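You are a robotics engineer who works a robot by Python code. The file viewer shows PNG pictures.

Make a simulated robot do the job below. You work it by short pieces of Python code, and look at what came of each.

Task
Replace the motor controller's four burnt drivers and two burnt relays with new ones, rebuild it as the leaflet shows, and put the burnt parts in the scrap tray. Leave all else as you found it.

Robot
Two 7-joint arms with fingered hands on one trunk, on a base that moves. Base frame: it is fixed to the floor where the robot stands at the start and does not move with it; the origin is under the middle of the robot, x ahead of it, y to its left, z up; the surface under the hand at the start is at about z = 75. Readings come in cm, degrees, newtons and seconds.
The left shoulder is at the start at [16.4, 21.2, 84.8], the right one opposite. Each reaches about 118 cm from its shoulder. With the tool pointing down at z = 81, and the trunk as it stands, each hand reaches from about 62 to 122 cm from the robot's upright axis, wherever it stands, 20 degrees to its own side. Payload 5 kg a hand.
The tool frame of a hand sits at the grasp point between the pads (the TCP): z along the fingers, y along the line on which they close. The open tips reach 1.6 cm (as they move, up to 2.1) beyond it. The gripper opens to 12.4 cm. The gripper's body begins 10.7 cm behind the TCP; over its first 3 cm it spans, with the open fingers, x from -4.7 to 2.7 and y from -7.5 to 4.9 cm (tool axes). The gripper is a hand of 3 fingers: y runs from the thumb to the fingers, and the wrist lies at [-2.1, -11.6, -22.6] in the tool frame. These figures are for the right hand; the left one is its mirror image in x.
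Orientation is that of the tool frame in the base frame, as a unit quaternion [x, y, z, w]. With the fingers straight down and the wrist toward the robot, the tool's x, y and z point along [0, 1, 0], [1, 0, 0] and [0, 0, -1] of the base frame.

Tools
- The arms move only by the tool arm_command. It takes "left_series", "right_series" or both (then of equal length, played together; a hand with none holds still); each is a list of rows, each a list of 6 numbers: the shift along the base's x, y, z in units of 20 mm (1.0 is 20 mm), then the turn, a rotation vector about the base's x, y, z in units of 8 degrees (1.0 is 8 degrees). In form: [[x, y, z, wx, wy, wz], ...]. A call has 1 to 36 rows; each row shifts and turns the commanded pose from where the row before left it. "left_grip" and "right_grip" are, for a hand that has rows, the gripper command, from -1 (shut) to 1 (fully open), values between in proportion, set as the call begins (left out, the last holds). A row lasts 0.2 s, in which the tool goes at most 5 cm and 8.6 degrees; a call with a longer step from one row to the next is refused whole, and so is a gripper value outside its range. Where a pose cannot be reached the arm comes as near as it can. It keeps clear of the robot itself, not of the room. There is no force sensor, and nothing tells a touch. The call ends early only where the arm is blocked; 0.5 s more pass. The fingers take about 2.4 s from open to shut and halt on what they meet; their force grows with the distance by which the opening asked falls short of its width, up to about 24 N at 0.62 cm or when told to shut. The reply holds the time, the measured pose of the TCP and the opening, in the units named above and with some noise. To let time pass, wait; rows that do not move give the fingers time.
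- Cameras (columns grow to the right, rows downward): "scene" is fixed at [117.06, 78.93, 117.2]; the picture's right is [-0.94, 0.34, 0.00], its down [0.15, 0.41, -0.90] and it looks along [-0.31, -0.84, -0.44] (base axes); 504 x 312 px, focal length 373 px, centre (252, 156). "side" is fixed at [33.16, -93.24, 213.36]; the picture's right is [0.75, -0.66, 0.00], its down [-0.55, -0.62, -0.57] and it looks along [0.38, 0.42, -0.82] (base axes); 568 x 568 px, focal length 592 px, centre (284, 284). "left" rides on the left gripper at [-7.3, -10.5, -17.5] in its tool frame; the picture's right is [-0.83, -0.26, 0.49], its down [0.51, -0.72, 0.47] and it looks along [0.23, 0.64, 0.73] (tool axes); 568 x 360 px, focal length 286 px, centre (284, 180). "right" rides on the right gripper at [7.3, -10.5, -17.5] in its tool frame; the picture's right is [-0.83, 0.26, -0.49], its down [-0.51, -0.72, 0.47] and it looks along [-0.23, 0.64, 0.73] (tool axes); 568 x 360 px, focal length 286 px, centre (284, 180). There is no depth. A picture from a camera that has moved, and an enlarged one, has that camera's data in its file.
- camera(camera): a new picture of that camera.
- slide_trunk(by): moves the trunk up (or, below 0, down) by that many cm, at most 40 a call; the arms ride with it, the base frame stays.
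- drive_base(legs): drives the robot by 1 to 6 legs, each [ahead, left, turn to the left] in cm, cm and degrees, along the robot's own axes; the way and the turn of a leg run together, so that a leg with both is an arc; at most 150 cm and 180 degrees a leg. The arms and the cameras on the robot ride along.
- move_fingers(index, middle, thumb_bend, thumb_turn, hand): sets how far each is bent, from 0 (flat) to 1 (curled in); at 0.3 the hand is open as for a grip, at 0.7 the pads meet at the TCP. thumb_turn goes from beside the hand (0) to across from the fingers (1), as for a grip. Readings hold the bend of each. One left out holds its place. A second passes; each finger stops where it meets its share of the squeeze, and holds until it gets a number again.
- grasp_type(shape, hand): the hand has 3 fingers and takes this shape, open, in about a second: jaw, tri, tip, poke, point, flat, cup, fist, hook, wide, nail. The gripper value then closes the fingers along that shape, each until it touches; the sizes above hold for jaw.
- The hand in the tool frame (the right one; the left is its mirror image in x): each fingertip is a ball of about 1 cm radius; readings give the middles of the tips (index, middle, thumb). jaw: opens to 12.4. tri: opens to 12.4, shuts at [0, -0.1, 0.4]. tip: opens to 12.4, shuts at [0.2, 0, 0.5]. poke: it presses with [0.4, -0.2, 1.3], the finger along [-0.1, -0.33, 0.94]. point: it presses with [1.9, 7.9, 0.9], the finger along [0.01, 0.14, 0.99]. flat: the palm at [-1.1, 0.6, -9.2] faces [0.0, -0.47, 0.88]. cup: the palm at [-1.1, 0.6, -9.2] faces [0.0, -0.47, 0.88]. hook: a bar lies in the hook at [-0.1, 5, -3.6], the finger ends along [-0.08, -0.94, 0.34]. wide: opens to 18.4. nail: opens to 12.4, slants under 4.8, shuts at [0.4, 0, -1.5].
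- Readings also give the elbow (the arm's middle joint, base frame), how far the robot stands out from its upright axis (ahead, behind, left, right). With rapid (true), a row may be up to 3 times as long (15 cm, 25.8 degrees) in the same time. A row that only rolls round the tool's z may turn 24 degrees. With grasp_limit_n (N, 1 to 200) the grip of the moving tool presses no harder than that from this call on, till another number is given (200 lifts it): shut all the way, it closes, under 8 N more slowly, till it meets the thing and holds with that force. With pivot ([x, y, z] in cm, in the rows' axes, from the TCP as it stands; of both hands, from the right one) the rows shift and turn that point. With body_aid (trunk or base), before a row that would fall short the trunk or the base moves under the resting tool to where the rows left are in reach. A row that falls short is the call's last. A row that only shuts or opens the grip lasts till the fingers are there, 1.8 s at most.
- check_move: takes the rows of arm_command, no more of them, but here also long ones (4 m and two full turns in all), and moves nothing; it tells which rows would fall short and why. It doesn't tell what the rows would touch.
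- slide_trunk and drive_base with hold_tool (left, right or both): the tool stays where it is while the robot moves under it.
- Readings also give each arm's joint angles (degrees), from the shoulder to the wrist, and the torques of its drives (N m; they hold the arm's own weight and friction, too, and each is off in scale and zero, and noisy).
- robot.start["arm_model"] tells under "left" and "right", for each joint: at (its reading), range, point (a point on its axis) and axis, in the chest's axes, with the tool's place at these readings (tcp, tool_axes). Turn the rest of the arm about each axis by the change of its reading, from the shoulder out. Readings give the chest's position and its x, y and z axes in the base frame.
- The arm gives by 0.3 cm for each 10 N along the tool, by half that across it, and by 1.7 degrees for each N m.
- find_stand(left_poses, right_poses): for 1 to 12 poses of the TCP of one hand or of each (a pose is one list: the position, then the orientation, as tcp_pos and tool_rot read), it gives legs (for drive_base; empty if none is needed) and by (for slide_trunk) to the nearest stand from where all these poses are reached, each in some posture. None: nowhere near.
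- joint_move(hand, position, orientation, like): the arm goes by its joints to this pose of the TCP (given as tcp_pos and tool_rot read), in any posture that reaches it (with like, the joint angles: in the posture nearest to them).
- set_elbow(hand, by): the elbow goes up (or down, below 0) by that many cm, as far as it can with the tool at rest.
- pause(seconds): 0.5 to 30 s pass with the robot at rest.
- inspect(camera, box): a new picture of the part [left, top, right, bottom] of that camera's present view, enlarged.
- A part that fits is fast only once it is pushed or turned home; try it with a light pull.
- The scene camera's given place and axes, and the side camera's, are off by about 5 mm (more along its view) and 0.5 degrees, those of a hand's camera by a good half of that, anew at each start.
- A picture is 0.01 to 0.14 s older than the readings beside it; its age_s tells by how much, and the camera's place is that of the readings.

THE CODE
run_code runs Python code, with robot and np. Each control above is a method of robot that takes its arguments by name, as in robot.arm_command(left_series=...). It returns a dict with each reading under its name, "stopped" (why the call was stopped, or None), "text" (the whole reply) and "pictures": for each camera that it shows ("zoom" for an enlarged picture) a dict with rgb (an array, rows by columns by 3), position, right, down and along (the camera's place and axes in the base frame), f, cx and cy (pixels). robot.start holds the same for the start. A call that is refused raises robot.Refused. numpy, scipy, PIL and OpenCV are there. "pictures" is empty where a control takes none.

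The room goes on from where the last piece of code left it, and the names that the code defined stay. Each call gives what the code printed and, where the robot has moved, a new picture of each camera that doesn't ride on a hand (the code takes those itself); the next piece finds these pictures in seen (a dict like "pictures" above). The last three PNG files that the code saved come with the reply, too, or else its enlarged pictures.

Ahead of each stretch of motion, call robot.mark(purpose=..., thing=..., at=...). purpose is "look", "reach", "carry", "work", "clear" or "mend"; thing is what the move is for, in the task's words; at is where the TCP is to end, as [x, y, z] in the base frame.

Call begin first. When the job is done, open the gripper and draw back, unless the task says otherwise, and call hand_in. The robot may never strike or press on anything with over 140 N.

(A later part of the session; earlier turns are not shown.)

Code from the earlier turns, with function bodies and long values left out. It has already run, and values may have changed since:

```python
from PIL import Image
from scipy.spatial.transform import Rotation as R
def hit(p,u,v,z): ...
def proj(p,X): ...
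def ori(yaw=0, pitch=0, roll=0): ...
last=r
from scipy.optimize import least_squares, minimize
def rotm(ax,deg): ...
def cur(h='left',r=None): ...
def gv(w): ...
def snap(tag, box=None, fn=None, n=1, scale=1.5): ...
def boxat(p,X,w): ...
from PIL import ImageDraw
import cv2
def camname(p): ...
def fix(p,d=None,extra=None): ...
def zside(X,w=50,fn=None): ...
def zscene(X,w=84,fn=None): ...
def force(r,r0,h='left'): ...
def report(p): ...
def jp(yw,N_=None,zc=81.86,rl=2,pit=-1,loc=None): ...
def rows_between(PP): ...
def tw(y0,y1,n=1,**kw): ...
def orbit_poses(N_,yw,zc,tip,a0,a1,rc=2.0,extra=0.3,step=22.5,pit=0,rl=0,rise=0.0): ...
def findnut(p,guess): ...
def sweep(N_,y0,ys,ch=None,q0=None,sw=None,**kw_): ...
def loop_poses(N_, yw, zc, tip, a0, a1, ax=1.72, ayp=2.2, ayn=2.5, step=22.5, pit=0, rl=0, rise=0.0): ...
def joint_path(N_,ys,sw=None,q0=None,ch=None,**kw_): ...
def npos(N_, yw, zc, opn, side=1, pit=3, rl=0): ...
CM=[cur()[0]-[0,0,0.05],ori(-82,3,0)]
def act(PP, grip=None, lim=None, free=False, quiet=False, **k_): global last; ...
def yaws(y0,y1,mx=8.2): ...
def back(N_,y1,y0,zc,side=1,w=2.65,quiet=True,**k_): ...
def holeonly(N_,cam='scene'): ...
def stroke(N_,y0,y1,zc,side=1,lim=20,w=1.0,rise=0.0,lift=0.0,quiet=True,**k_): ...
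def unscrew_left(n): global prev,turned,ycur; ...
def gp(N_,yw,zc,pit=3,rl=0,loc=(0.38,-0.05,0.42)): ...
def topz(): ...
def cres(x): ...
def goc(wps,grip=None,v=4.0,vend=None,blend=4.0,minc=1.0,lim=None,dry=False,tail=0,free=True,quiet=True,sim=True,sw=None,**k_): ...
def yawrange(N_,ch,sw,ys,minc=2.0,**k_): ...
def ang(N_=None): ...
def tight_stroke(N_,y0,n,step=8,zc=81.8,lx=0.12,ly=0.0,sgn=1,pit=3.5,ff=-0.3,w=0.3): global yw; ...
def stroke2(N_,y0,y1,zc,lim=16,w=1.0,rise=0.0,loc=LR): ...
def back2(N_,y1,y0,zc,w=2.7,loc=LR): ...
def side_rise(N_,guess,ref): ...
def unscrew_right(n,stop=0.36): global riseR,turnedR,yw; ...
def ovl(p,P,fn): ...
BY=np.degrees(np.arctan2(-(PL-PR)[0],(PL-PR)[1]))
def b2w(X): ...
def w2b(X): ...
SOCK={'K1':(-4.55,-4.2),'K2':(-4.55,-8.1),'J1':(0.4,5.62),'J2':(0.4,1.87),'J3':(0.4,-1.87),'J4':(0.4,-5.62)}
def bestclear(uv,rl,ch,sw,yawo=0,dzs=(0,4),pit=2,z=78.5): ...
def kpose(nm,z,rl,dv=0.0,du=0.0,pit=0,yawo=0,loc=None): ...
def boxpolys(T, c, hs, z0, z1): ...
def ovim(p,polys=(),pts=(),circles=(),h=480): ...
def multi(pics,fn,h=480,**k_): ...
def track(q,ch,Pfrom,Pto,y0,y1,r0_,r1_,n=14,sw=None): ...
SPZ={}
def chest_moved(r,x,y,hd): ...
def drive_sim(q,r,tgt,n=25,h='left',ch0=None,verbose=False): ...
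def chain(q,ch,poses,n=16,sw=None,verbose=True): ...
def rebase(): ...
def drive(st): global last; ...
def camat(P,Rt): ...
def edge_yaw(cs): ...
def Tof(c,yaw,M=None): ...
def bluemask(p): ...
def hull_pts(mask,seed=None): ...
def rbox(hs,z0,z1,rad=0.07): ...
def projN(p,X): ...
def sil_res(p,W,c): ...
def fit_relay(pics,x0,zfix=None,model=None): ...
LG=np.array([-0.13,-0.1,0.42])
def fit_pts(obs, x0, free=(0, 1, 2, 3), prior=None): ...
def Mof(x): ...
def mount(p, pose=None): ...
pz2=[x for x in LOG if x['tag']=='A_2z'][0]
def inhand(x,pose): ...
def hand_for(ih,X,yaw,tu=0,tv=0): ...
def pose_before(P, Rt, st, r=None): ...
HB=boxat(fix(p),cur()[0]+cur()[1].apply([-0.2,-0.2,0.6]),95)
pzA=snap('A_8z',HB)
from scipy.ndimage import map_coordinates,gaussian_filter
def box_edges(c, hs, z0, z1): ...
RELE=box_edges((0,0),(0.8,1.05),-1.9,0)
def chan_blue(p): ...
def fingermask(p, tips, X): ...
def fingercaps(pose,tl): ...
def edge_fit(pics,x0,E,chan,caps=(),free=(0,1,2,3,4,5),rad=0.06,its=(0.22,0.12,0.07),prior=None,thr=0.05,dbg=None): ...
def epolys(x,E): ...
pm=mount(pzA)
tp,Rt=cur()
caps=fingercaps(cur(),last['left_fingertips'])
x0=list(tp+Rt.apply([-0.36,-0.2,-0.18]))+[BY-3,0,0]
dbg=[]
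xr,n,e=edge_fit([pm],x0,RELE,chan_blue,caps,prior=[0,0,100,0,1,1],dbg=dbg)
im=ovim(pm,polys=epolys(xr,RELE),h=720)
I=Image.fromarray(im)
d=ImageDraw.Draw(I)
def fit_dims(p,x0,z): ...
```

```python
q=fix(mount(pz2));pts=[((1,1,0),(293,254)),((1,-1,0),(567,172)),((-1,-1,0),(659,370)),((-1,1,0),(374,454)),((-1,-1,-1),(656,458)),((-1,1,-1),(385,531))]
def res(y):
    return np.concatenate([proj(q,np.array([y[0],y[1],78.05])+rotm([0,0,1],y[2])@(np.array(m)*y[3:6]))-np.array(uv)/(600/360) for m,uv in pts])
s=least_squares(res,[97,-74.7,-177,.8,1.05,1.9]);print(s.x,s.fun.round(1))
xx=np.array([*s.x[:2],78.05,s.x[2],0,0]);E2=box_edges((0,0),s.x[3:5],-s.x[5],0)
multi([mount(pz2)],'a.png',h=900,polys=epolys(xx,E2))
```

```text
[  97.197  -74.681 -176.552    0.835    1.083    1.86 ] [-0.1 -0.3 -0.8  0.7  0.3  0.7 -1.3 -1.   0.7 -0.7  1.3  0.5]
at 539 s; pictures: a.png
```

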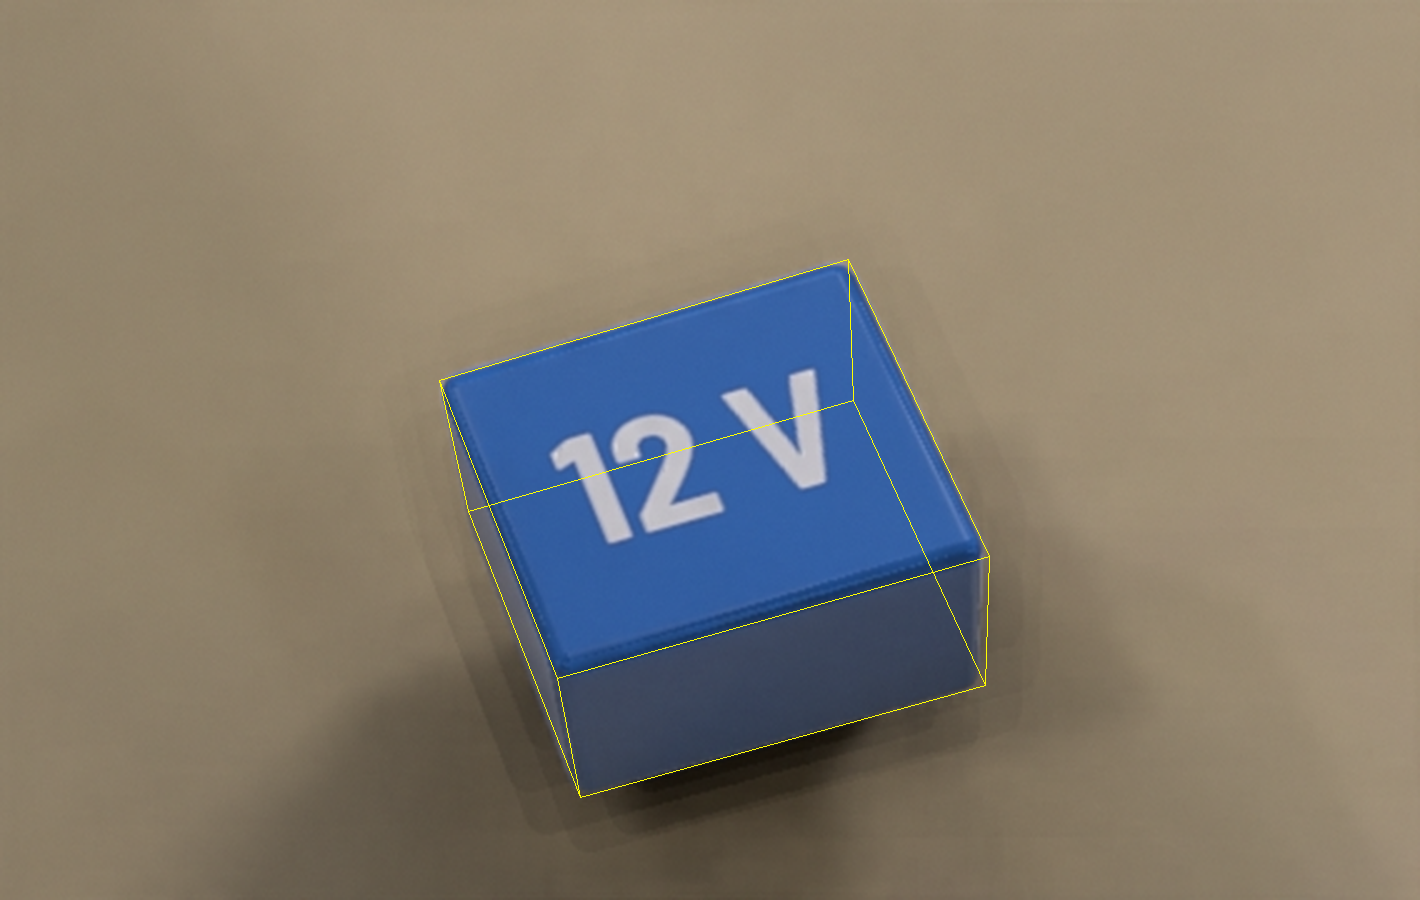

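```python
RH=(0.84,1.09,1.95);RELE=box_edges((0,0),RH[:2],-RH[2],0)
TXT=[np.r_[(rotm([0,0,1],s.x[2]).T@(hit(q,u/2.5,v/2.5,78.05)-[*s.x[:2],78.05]))[:2],0] for u,v in ((607,543),(590,435),(723,510),(722,394),(815,370),(826,481))]
print(np.round(TXT,2))
def relay_pts(p,sc,txt,cor,x0,free=(0,1,2,3,4,5)):
    L=[(m,uv) for m,uv in zip(TXT,txt) if uv is not None]+[(np.array(m)*[0.83,1.08,1.88],uv) for m,uv in cor]
    return fit_pts([(p,sc,L)],x0,free)
txt=[(437,388),(432,299),(525,350),(538,255),(610,231),(606,320)]
cor=[((1,1,0),(337,267)),((1,-1,0),(655,137)),((-1,-1,0),(715,373)),((1,-1,-1),(749,284)),((-1,-1,-1),(806,496))]
xr,e=relay_pts(pm,2,txt,cor,x0);print(xr,e,inhand(xr,cur())[0])
xr2,n,e=edge_fit([pm],xr,RELE,chan_blue,caps[:1],prior=[20,20,100,1,1,1],dbg=dbg,its=(0.1,0.07));print(xr2,n,e,inhand(xr2,cur())[0])
multi([pm],'a.png',h=720,polys=epolys(xr,RELE),pts=[xr[:3]+Mof(xr)@m for m in TXT])
```

```text
[[-0.24  0.6   0.  ]
 [ 0.32  0.47  0.  ]
 [-0.24  0.01  0.  ]
 [ 0.34 -0.22  0.  ]
 [ 0.32 -0.7   0.  ]
 [-0.25 -0.52  0.  ]]
[122.564  17.497 114.337  -9.251  -1.506   2.926] [-1. -2.  3. -0. -0.  0.  1.  1.  1. -0. -1.  0. -1. -1. -2.  2. -1. -2. -2. -3.  2.  3.] [-0.388 -0.275 -0.348]
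[122.573  17.484 114.334  -8.487  -0.853   1.582] 44 0.3 [-0.399 -0.264 -0.343]
at 539 s; pictures: a.png
```

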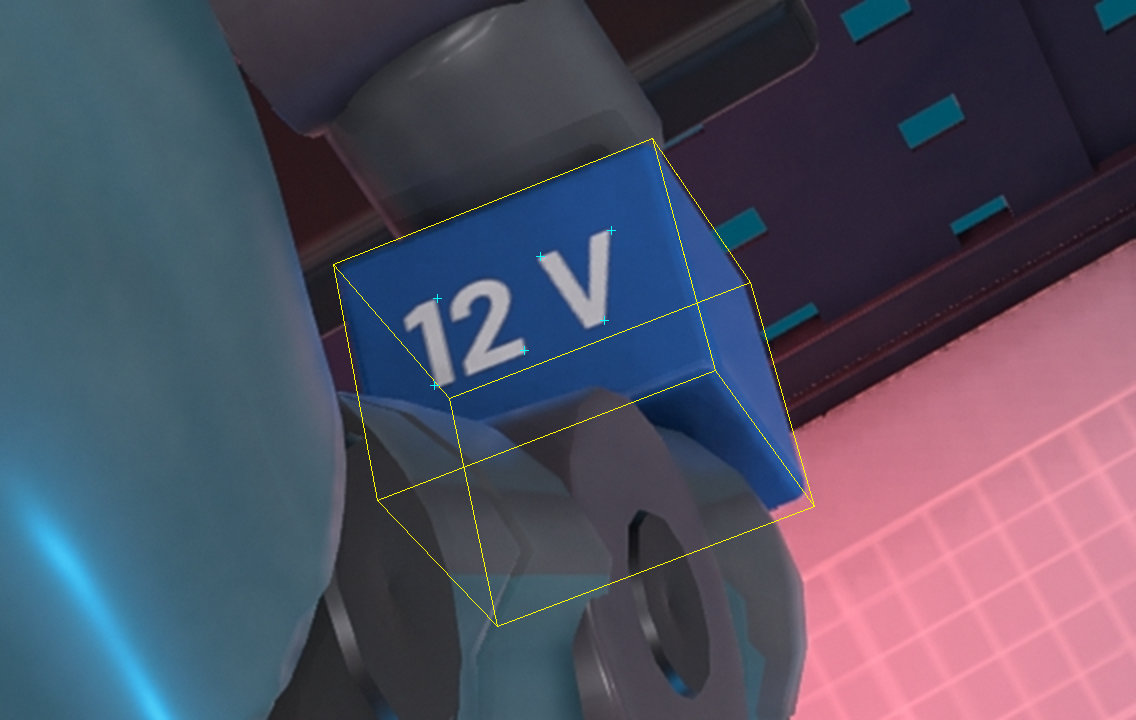

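```python
xm=(xr+xr2)/2;IH=inhand(xm,cur())
def seat(nm,ztop,du=0,dv=0,dyaw=0,tu=0,tv=0,ih=None):
    return hand_for(ih or IH,b2w([SOCK[nm][0]+du,SOCK[nm][1]+dv,ztop]),BY+dyaw,tu,tv)
H=seat('K1',80.55);print(H[0],(H[1]*ori(BY,0,-11).inv()).as_rotvec(degrees=True))
w=[(np.array([123.3,18.0,99.]),H[1]),(H[0]+[0.2,0,5],H[1]),H]
rows=goc(w,dry=True,blend=6)
robot.mark(purpose='carry',thing='new relay to socket K1',at=list(map(float,seat('K1',79.2)[0].round(1))))
r=goc(w,blend=6,quiet=False,vend=0.4)
def look3(nm,z=78,wc=42,wsd=30,wl=100):
    X=b2w([*SOCK[nm],z]);p=snap(nm+'_f');pl=snap(nm+'_z',boxat(fix(p),X,wl));return pl,zscene(X,w=wc),zside(X,w=wsd)
pl,pc,ps=look3('K1',78.3)
multi([pl],'a.png',h=720);multi([pc,ps],'b.png',h=700)
```

```text
[122.726  17.791  80.152] [ 0.76  -2.39   2.865]
plan 12 rows; min clearance ((1.7, 'monitor', 'cam'), 12, 0.0) ik err 0.0 q end [ 116.   56. -122.   89.   46.  -32.   85.]
plan 12 rows; min clearance ((1.7, 'monitor', 'cam'), 12, 0.0) ik err 0.0 q end [ 116.   56. -122.   89.   46.  -32.   85.]
t 542.1 stopped None | tcp [122.57  17.71  80.34] yaw -2.7 z [ 0.031 -0.177 -0.984] | w 1.21 q [115.9, 55.9, -122.0, 89.3, 45.5, -32.2, 85.0] sw 24 [(1.6, 'monitor', 'cam'), (3.3, 'bulge', 'wrist')]
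   tips [[-0.32, 1.36, 0.47], [1.26, -0.29, -7.12], [0.02, -1.88, 0.32]] tq [35.29, -1.81, 16.44, -0.46, -0.47, 0.38, 0.2] base [31.71, 6.2, -17.9] chest [35.94, 4.8, 127.02]
   t 542.1 err [-0.16 -0.08  0.19] [-0.   0.1  0.1] w 1.21 stopped None sw 24
at 542 s; pictures: scene, side, a.png, b.png
```

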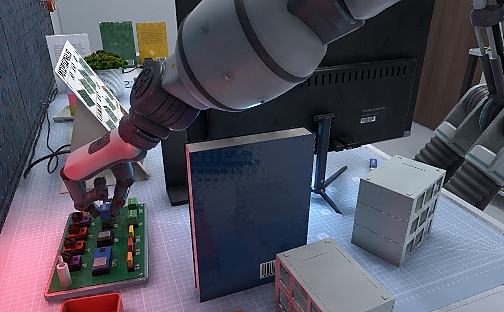

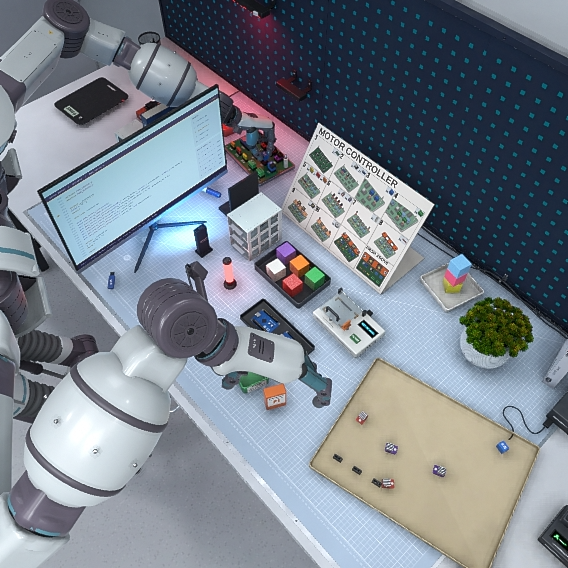

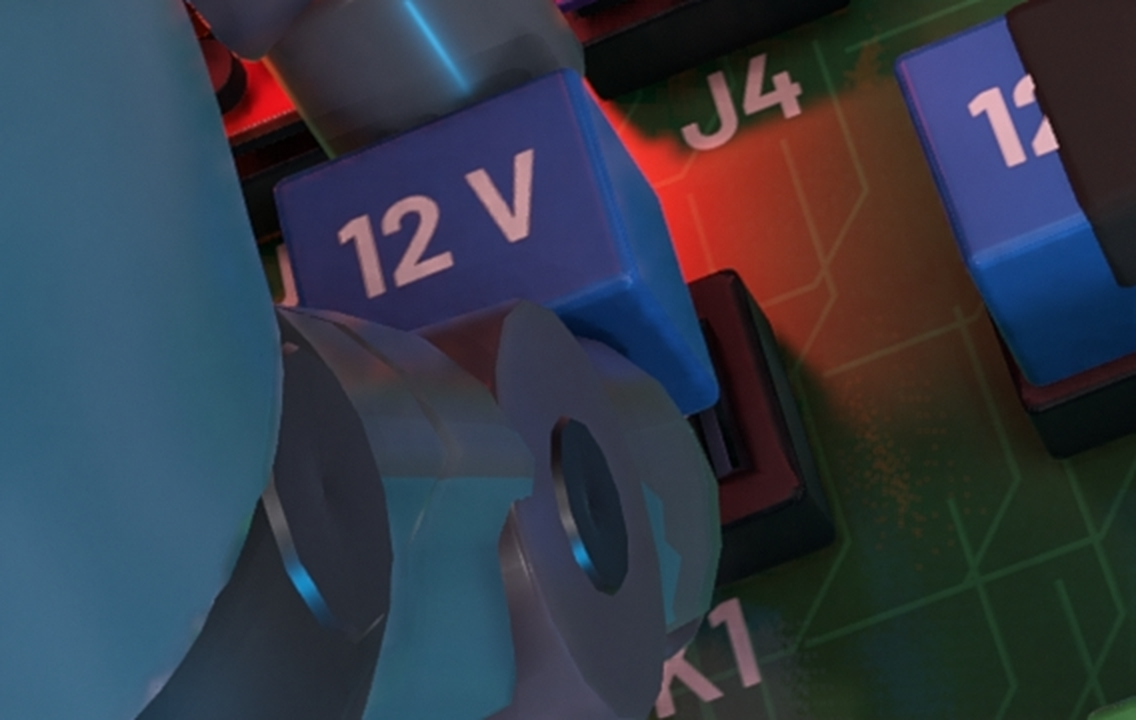

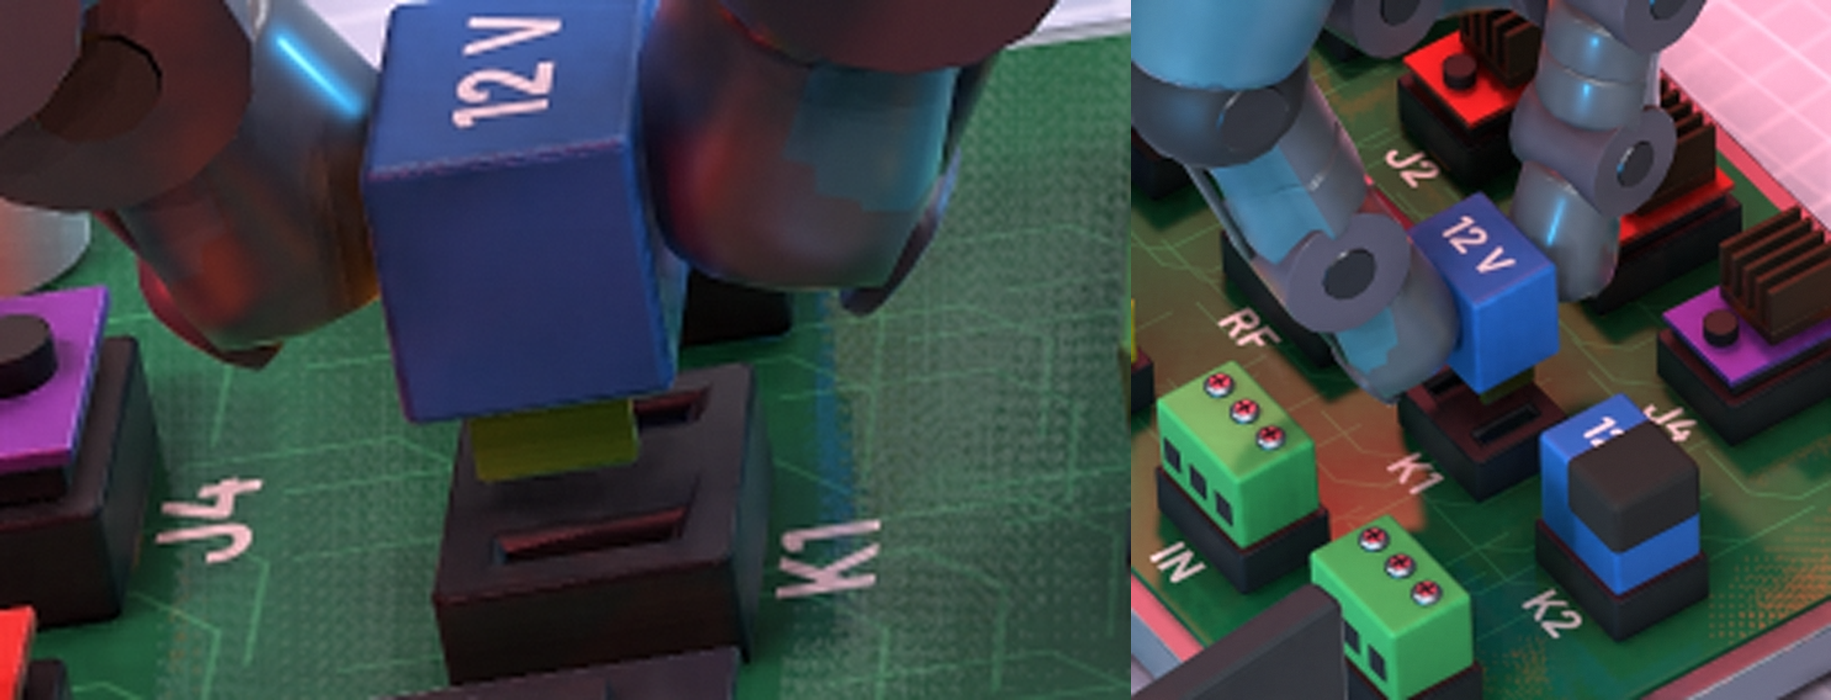

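```python
def joint_fit(nm,views,x0,sd0=(0.97,1.22),fitsd=True,zs=77.2):
    # views: (picture, scale, xoff, socket points [(sign/abs spec),(u,v)], part points [(model),(u,v)])
    F=[fix(v[0]) for v in views];nv=len(views);c=np.array([*SOCKC[nm],0])
    def res(y):
        x=y[:6];M=Mof(x);sd=y[6:8];out=[]
        for i,(p,v) in enumerate(zip(F,views)):
            k=np.linalg.norm(x[:3]-p['position'])/p['f']*100*(0.5 if camname(v[0])=='side' else 1);o=y[8+2*i:10+2*i]
            px=lambda uv:(np.array(uv,float)-[v[2],0])/v[1]
            for m,uv in v[3]:
                X=np.array([m[1]*sd[0],m[2]*sd[1],m[3]]) if m[0]=='c' else np.array(m,float)
                out+=list((proj(p,b2w(c+X))-px(uv))*k+o)
            for m,uv in v[4]:out+=list((proj(p,x[:3]+M@np.array(m,float))-px(uv))*k+o)
            out+=list(o*0.02)
        out+=list((sd-np.array(sd0))*(5 if fitsd else 1000))
        return np.array(out)
    s=least_squares(res,np.r_[x0,sd0,np.zeros(2*nv)],loss='soft_l1',f_scale=3)
    x=s.x[:6];rel=w2b(x[:3])-c;print('part top',rel.round(2),'yaw %.1f tilt u %.1f v %.1f'%(x[3]-BY,x[4],x[5]),'sock',s.x[6:8].round(2),'offs',s.x[8:].round(0),'rms %.1f'%np.sqrt((s.fun**2).mean()))
    return x,s.fun.round(0)
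SOCKC={k:(v[0],v[1]) if k[0]=='K' else (0.0,v[1]) for k,v in SOCK.items()}
rc=lambda *m:np.array(m)*[0.83,1.08,1.9]
vs=[(pc,700/312,0,[(('c',1,1,77.2),(434,597)),(('c',-1,1,77.2),(737,553)),(('c',-1,-1,77.2),(752,364)),((0,0.65,77.2),(591,537))],
     [(rc(1,1,0),(361,180)),(rc(-1,1,0),(630,140)),(rc(1,1,-1),(407,424)),(rc(-1,1,-1),(672,386)),((0,0.7,-2.53),(558,471))]),
    (ps,700/568,1131,[(('c',-1,-1,77.2),(1479,463)),(('c',-1,-1,76.3),(1481,500)),((0,-0.65,77.2),(1505,424))],
     [(rc(1,1,0),(1477,192)),(rc(1,-1,0),(1557,258)),(rc(-1,-1,0),(1477,306)),(rc(-1,-1,-1),(1479,394)),(rc(1,-1,-1),(1558,350))]),
    (mount(pl),2,0,[(('c',1,-1,77.2),(733,268)),(('c',-1,-1,77.2),(806,495)),(('c',-1,-1,76.3),(836,542))],
     [(rc(1,1,0),(274,186)),(rc(1,-1,0),(576,68)),(rc(-1,-1,0),(633,279)),(rc(1,-1,-1),(658,196)),(rc(-1,-1,-1),(722,402))]+list(zip(TXT,[(370,299),(367,214),(453,265),(465,182),(534,150),(528,236)])))]
x,f=joint_fit('K1',vs,np.r_[b2w([*SOCK['K1'],80.7]),BY,0,0]);print(f)
print('pins',[ (w2b(x[:3]+Mof(x)@np.array([0,s_*0.65,-2.53]))-[*SOCK['K1'],77.2]).round(2) for s_ in (1,-1)])
```

```text
part top [ 0.04  0.09 80.5 ] yaw 0.9 tilt u 0.7 v -0.4 sock [0.93 1.13] offs [ 3. -4.  2.  0. 13. -1.] rms 2.2
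[  1.  -0.  -5.   1.   2.   1.  -1.  -2.  -1.  -0.  -0.   3.   0.   0.   1.   1.   2. -13.   0.  -0.  -1.   0.  -2.   2.   2.  -1.   2.  -3.   0.   5.  -2.
   1.  -1.  -2.   2.  -1.   0.   0.   1.  -0.  -2.   0.   1.   1.  -1.   0.  -4.  -1.   0.   1.  -2.  -1.  -2.  -0.   0.  -0.   3.   2.   1.  -0.   1.  -4.
   0.   1.   1.  -0.   0.  -0.  -0.  -0.]
pins [array([0.05, 0.77, 0.78]), array([ 0.07, -0.53,  0.76])]
at 542 s; pictures: none, as the robot has not moved
```

```python
RB=rotm([0,0,1],BY)
def nudge(du=0,dv=0,dz=0,dyaw=0,tu=0,tv=0,n=2,about=None,hold=0,**k_):
    # shift in board axes, turn about a point (default: the fingertips' middle)
    dR=R.from_rotvec(np.radians(RB@np.array([tu,tv,dyaw],float)));c=CM[0]+CM[1].apply(LG) if about is None else np.array(about,float)
    d=RB@np.array([du,dv,dz],float);PP=[]
    for i in range(1,n+1):
        t=i/n;Ri=R.from_rotvec(dR.as_rotvec()*t);PP.append((c+Ri.apply(CM[0]-c)+d*t,Ri*CM[1]))
    return act(PP+[PP[-1]]*hold,**k_)
r0=last
r=nudge(-0.06,-0.13,-0.68,-0.9,n=2,quiet=True,free=True)
print(cur()[0]-cur('left',r0)[0],force(r,r0).round(1))
pl,pc,ps=look3('K1',78.3)
multi([pl],'a.png',h=720);multi([pc,ps],'b.png',h=700)
```

```text
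t 542.8 err [-0.08  0.01  0.07] [-0.2 -0.   0.1] w 1.26 stopped None sw 25
[-0.05 -0.06 -0.73] [-0.1 -0.4 -2.1]
at 543 s; pictures: scene, side, a.png, b.png
```

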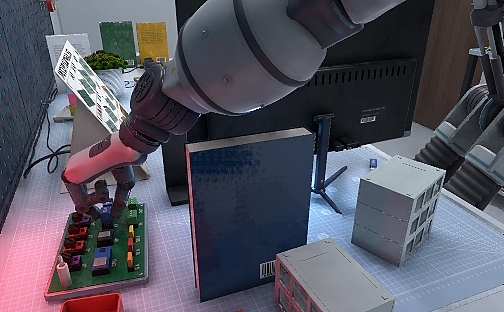

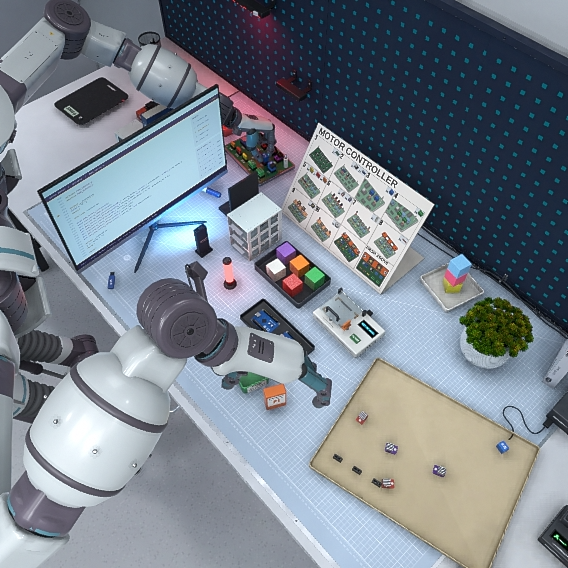

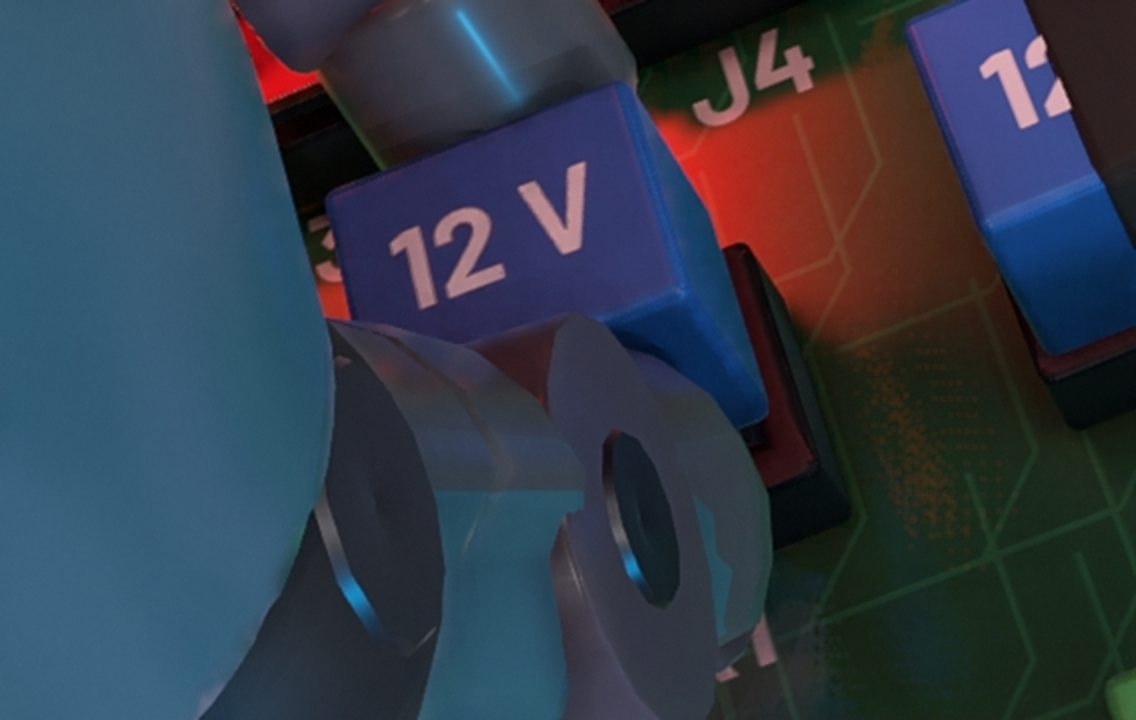

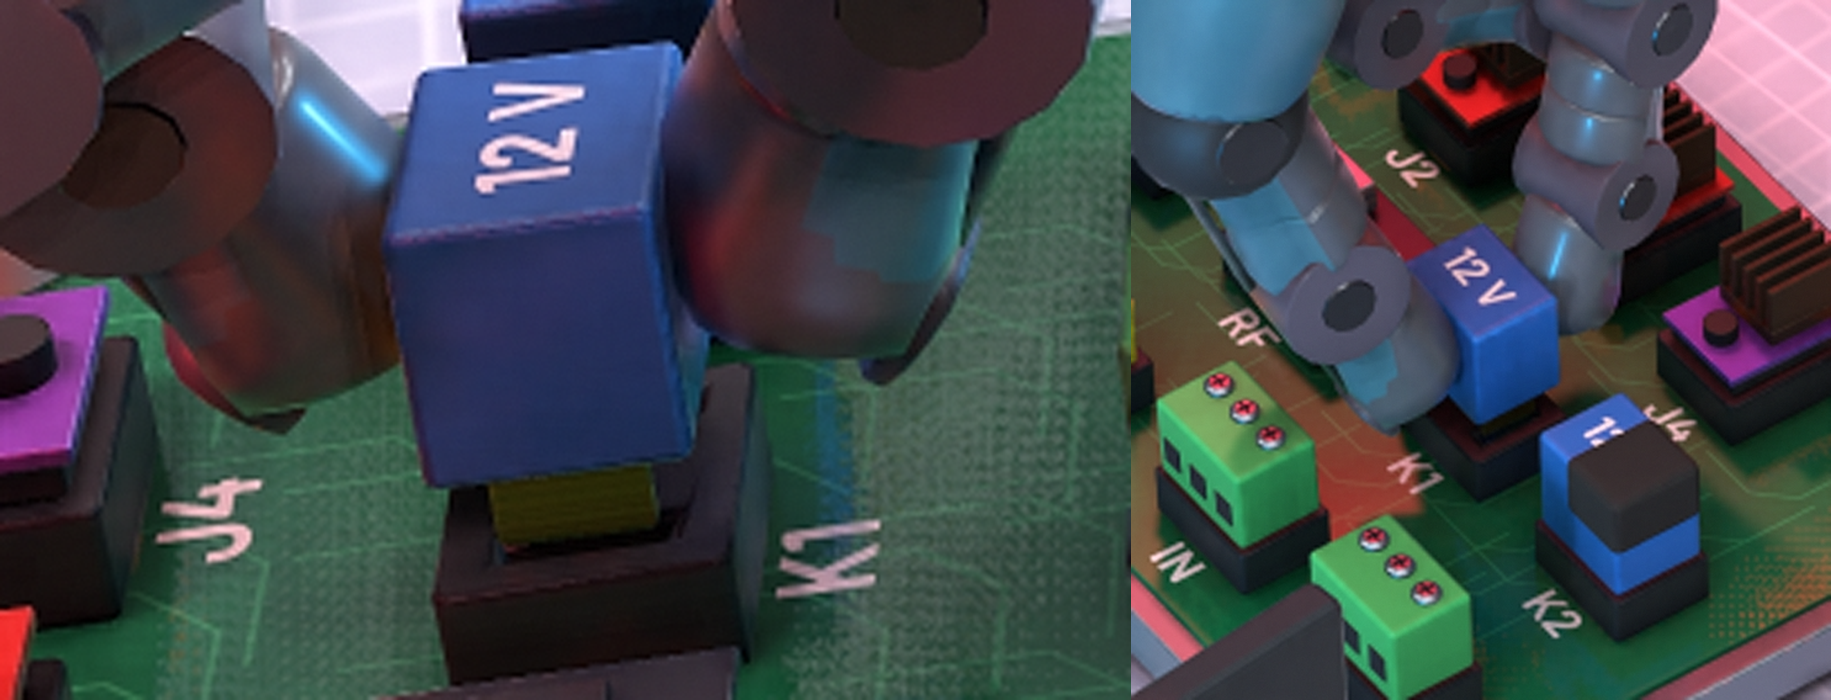

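```python
robot.mark(purpose='work',thing='new relay into socket K1',at=list(map(float,seat('K1',79.2)[0].round(1))))
r0=last
c0=CM[0].copy()
r=act([(c0+RB@[-0.1,-0.05,-0.05],CM[1]),(c0+RB@[-0.1,-0.05,-0.4],CM[1])],quiet=True)
print(cur()[0]-cur('left',r0)[0],force(r,r0).round(1),r['left_fingertips'])
pl,pc,ps=look3('K1',78.3)
multi([pl],'a.png',h=600);multi([pc,ps],'b.png',h=700)
```

```text
t 543.5 err [0.13 0.01 0.27] [ 0.1 -0.1  0.2] w 1.27 stopped None sw 25
[ 0.08 -0.04 -0.18] [-2.   0.5 -2.4] [[-0.32, 1.36, 0.47], [1.26, -0.29, -7.12], [0.02, -1.88, 0.32]]
at 544 s; pictures: scene, side, a.png, b.png
```

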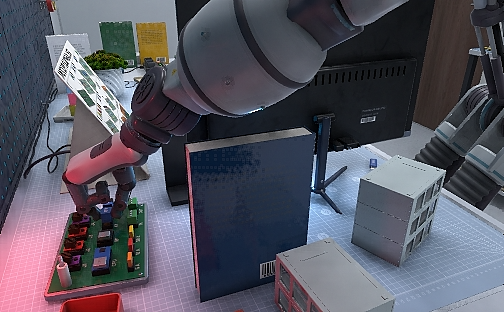

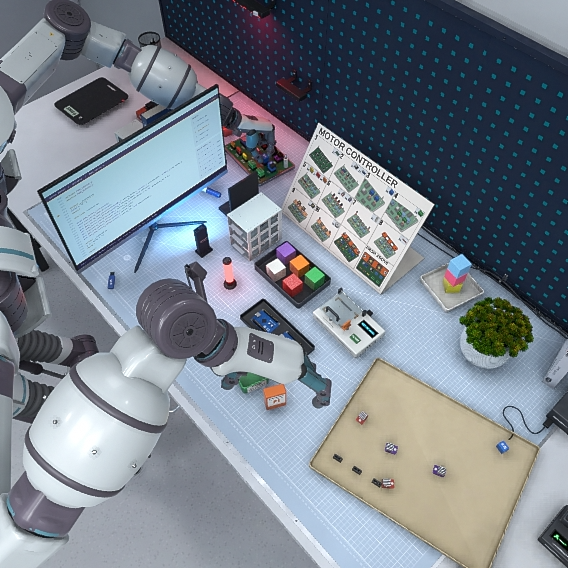

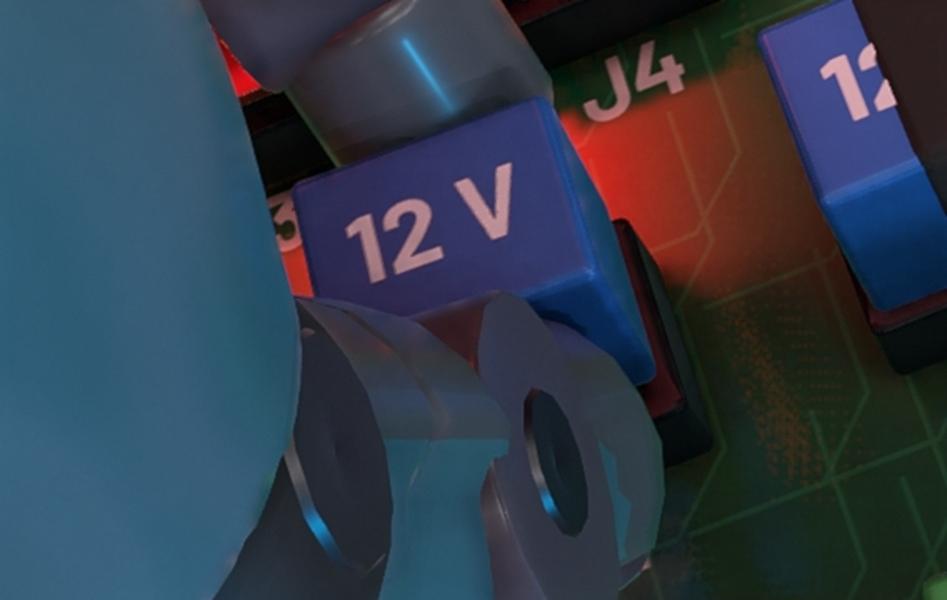

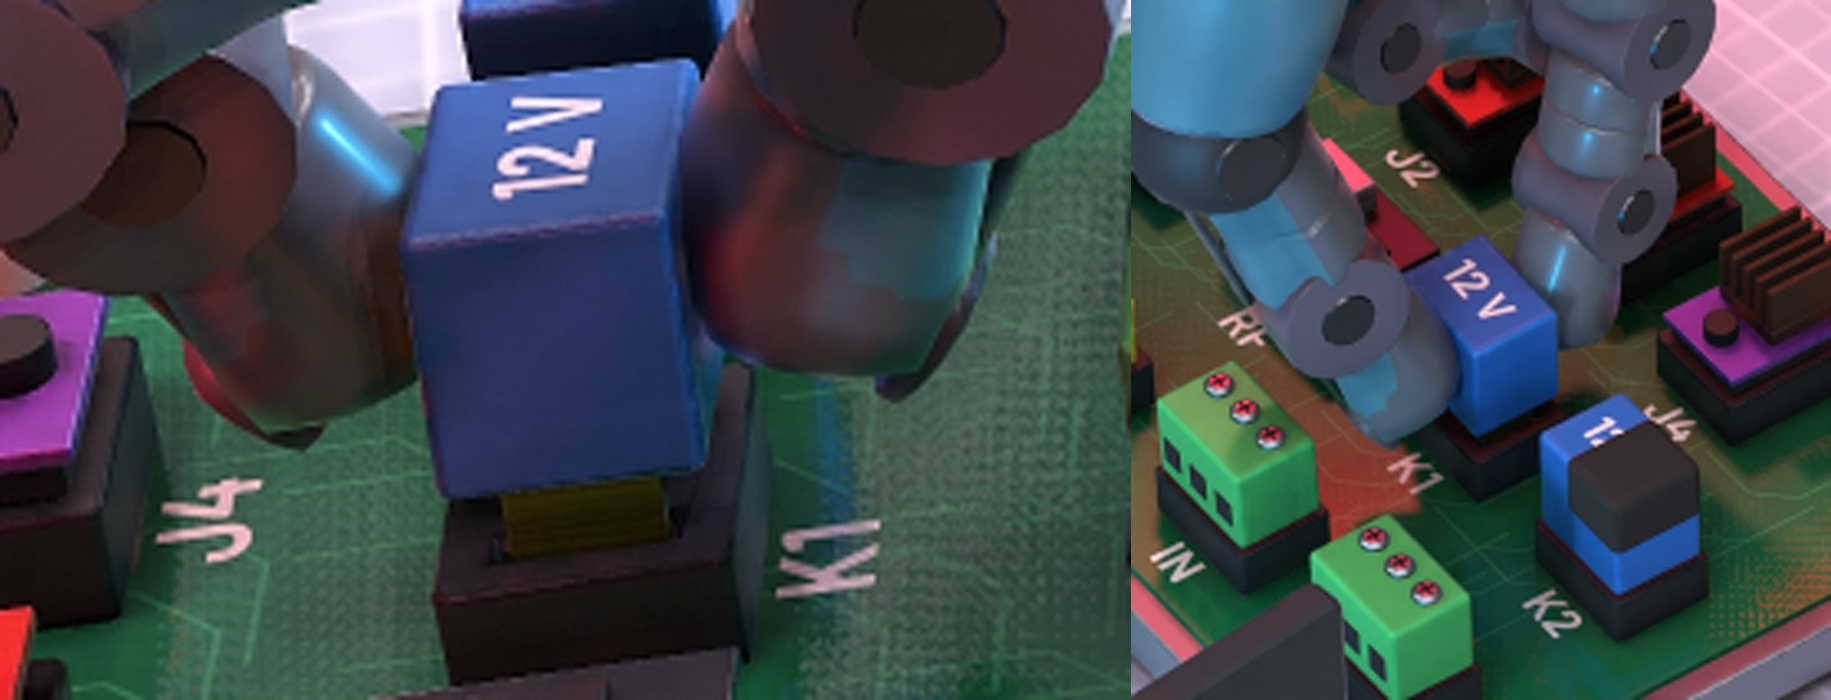

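```python
r1=last
r=nudge(0,0,-0.7,n=3,quiet=True,grip=gv(0.3),lim=14)
print(cur()[0]-cur('left',r1)[0],force(r,r0).round(1),r['left_fingertips'])
pl,pc,ps=look3('K1',78.3)
multi([pl],'a.png',h=600);multi([pc,ps],'b.png',h=700)
```

```text
t 544.4 err [0.04 0.01 0.65] [-0.1 -0.3  0.3] w 1.38 stopped None sw 25
[-0.09  0.   -0.32] [-1.1 -0.3 -8.7] [[-0.4, 1.42, 0.44], [1.26, -0.29, -7.12], [0.08, -1.66, 0.22]]
at 544 s; pictures: scene, side, a.png, b.png
```

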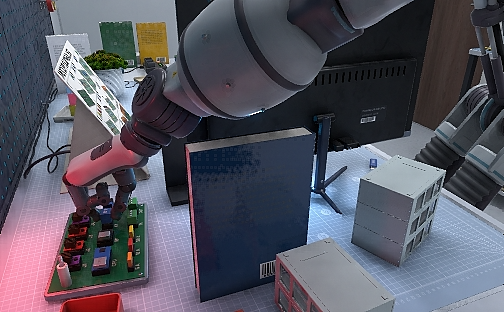

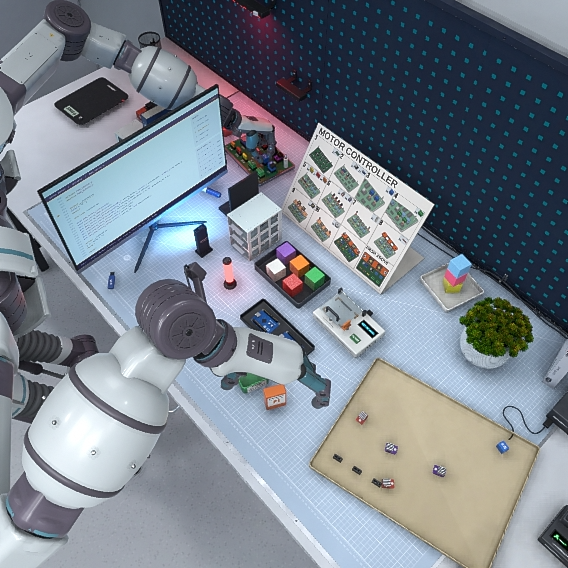

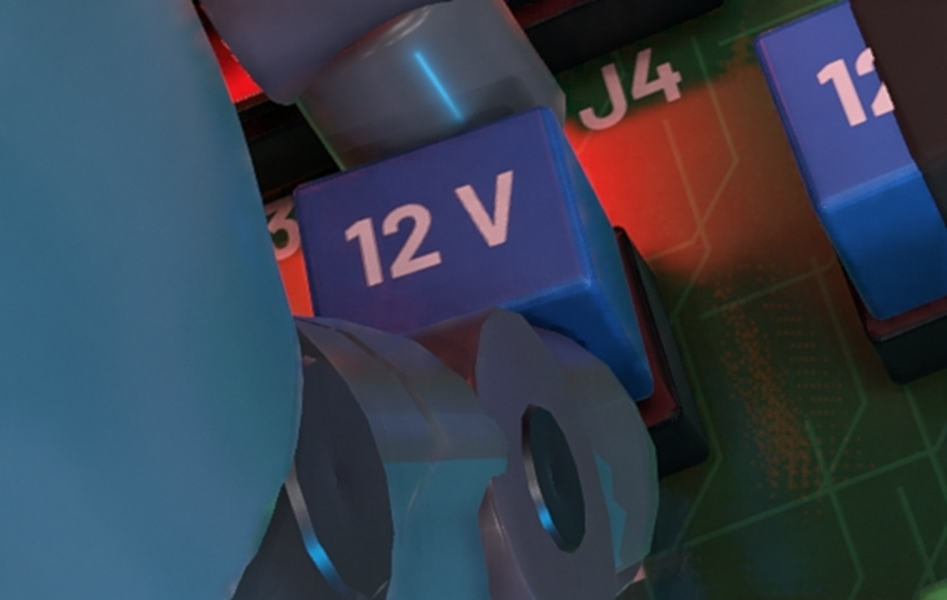

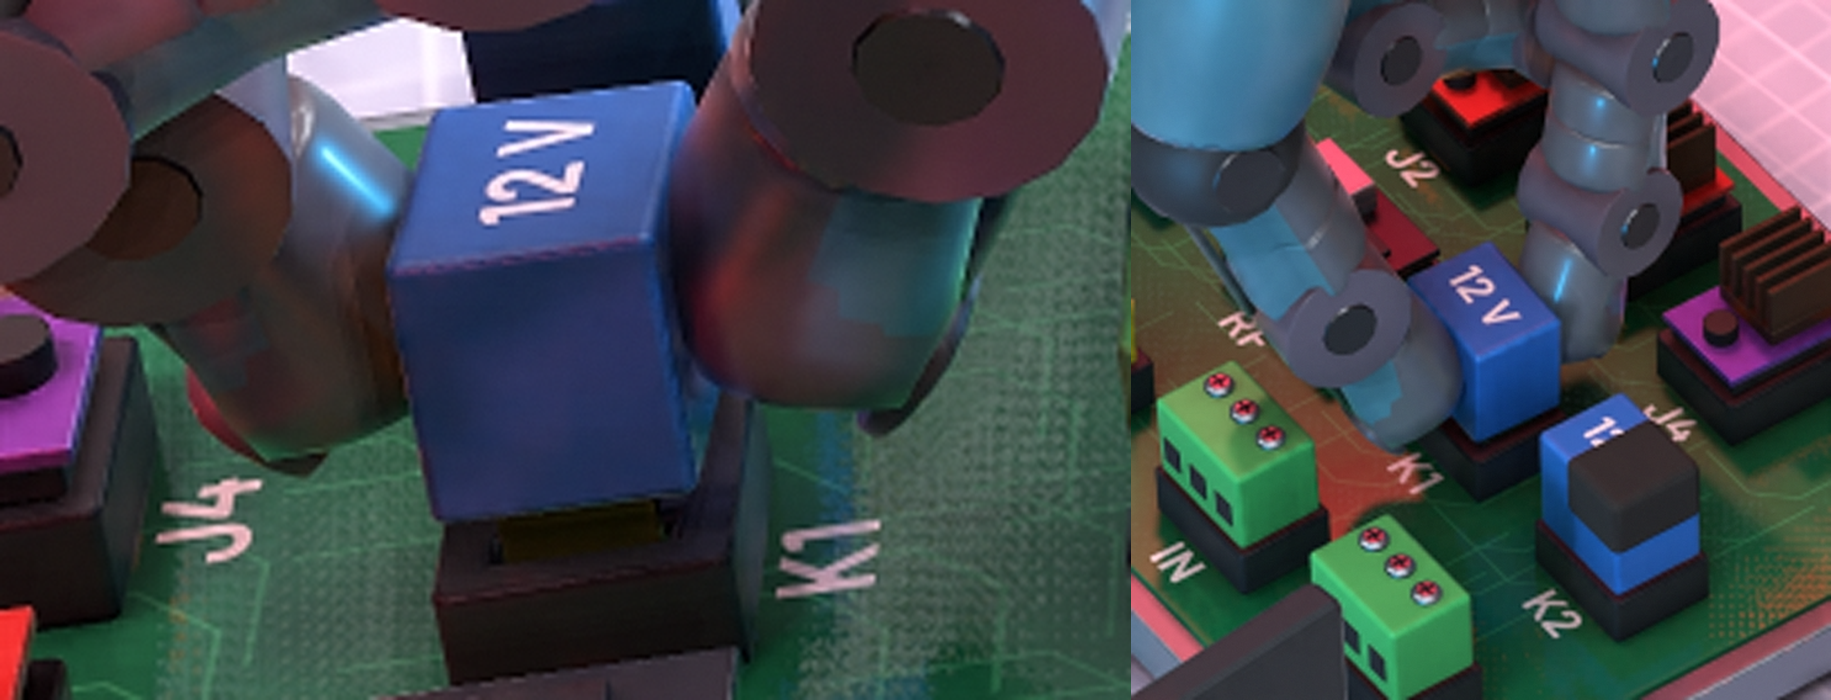

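```python
r1=last
r=nudge(0,0,-0.7,n=3,quiet=True,grip=gv(0.3),lim=20)
print(cur()[0]-cur('left',r1)[0],force(r,r0).round(1),r['left_fingertips'])
pl,pc,ps=look3('K1',78.3)
multi([pl],'a.png',h=600);multi([pc,ps],'b.png',h=700)
```

```text
t 545.3 err [ 0.11 -0.06  0.99] [-0.1 -0.5  0.3] w 1.25 stopped None sw 25
[ 0.07 -0.07 -0.36] [ -1.2  -1.8 -13.5] [[-0.33, 1.44, 0.49], [1.26, -0.29, -7.12], [0.08, -1.66, 0.22]]
at 545 s; pictures: scene, side, a.png, b.png
```

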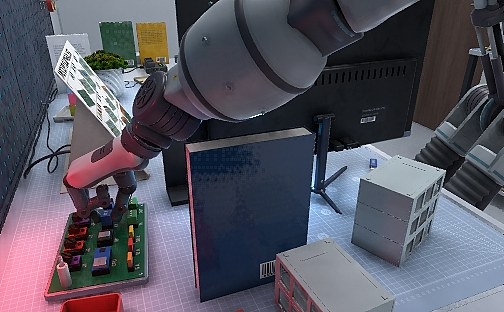

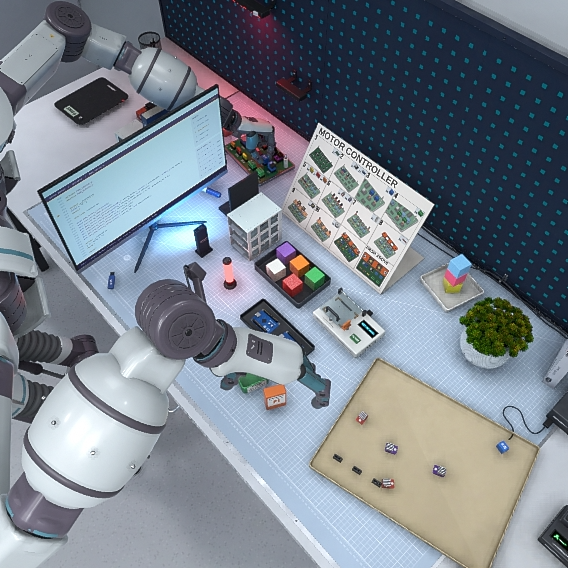

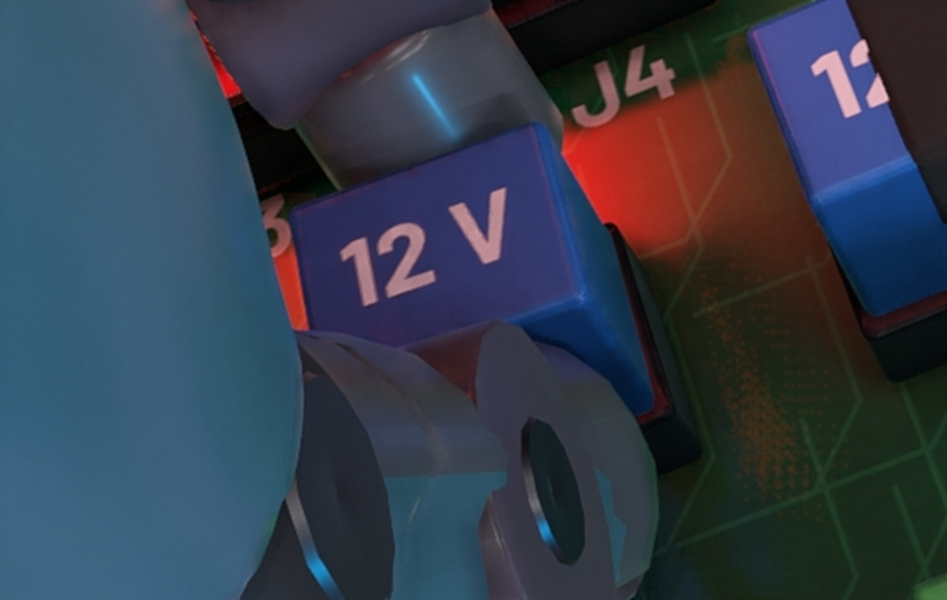

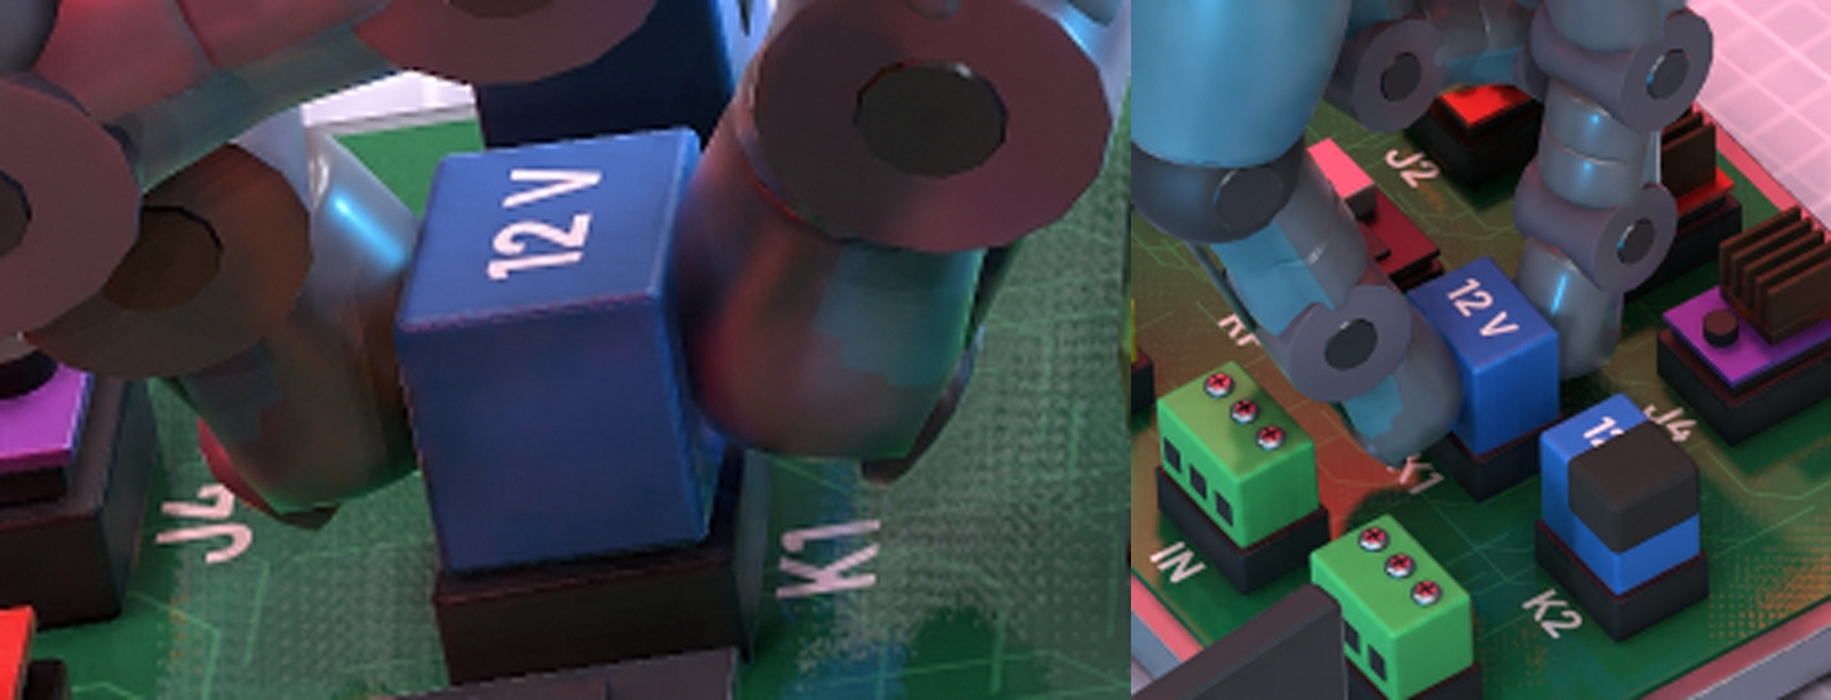

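```python
def shift_px(p1,p2,X,hw=40):
    # sub-pixel shift of the patch round X between two zooms of a fixed camera
    u,v=proj(fix(p1),X).astype(int);g=lambda p:cv2.cvtColor(np.asarray(p['rgb']),cv2.COLOR_RGB2GRAY).astype(np.float32)
    T=g(p1)[v-hw:v+hw,u-hw:u+hw];m=cv2.matchTemplate(g(p2),T,cv2.TM_CCOEFF_NORMED);_,sc,_,(a,b)=cv2.minMaxLoc(m)
    k=fix(p1)['f']/np.linalg.norm(X-fix(p1)['position']);return np.round(np.array([a-(u-hw),b-(v-hw)])/k,2),round(sc,2)
r1=last;pc1=pc
r=nudge(0,0,-0.45,n=2,quiet=True)
print(cur()[0]-cur('left',r1)[0],force(r,r0).round(1),r['left_fingertips'])
pl,pc,ps=look3('K1',78.3)
print(shift_px(pc1,pc,b2w([*SOCK['K1'],79.25]),35))
multi([pl],'a.png',h=600);multi([pc,ps],'b.png',h=700)
```

```text
t 546.0 err [0.08 0.13 1.36] [-0.4 -0.6  0.4] w 1.27 stopped None sw 24
[-0.03  0.19 -0.08] [ -3.1  -4.1 -20.4] [[-0.48, 1.32, 0.53], [1.26, -0.29, -7.12], [-0.14, -1.76, 0.3]]
(array([0.  , 0.03]), 0.94)
at 546 s; pictures: scene, side, a.png, b.png
```

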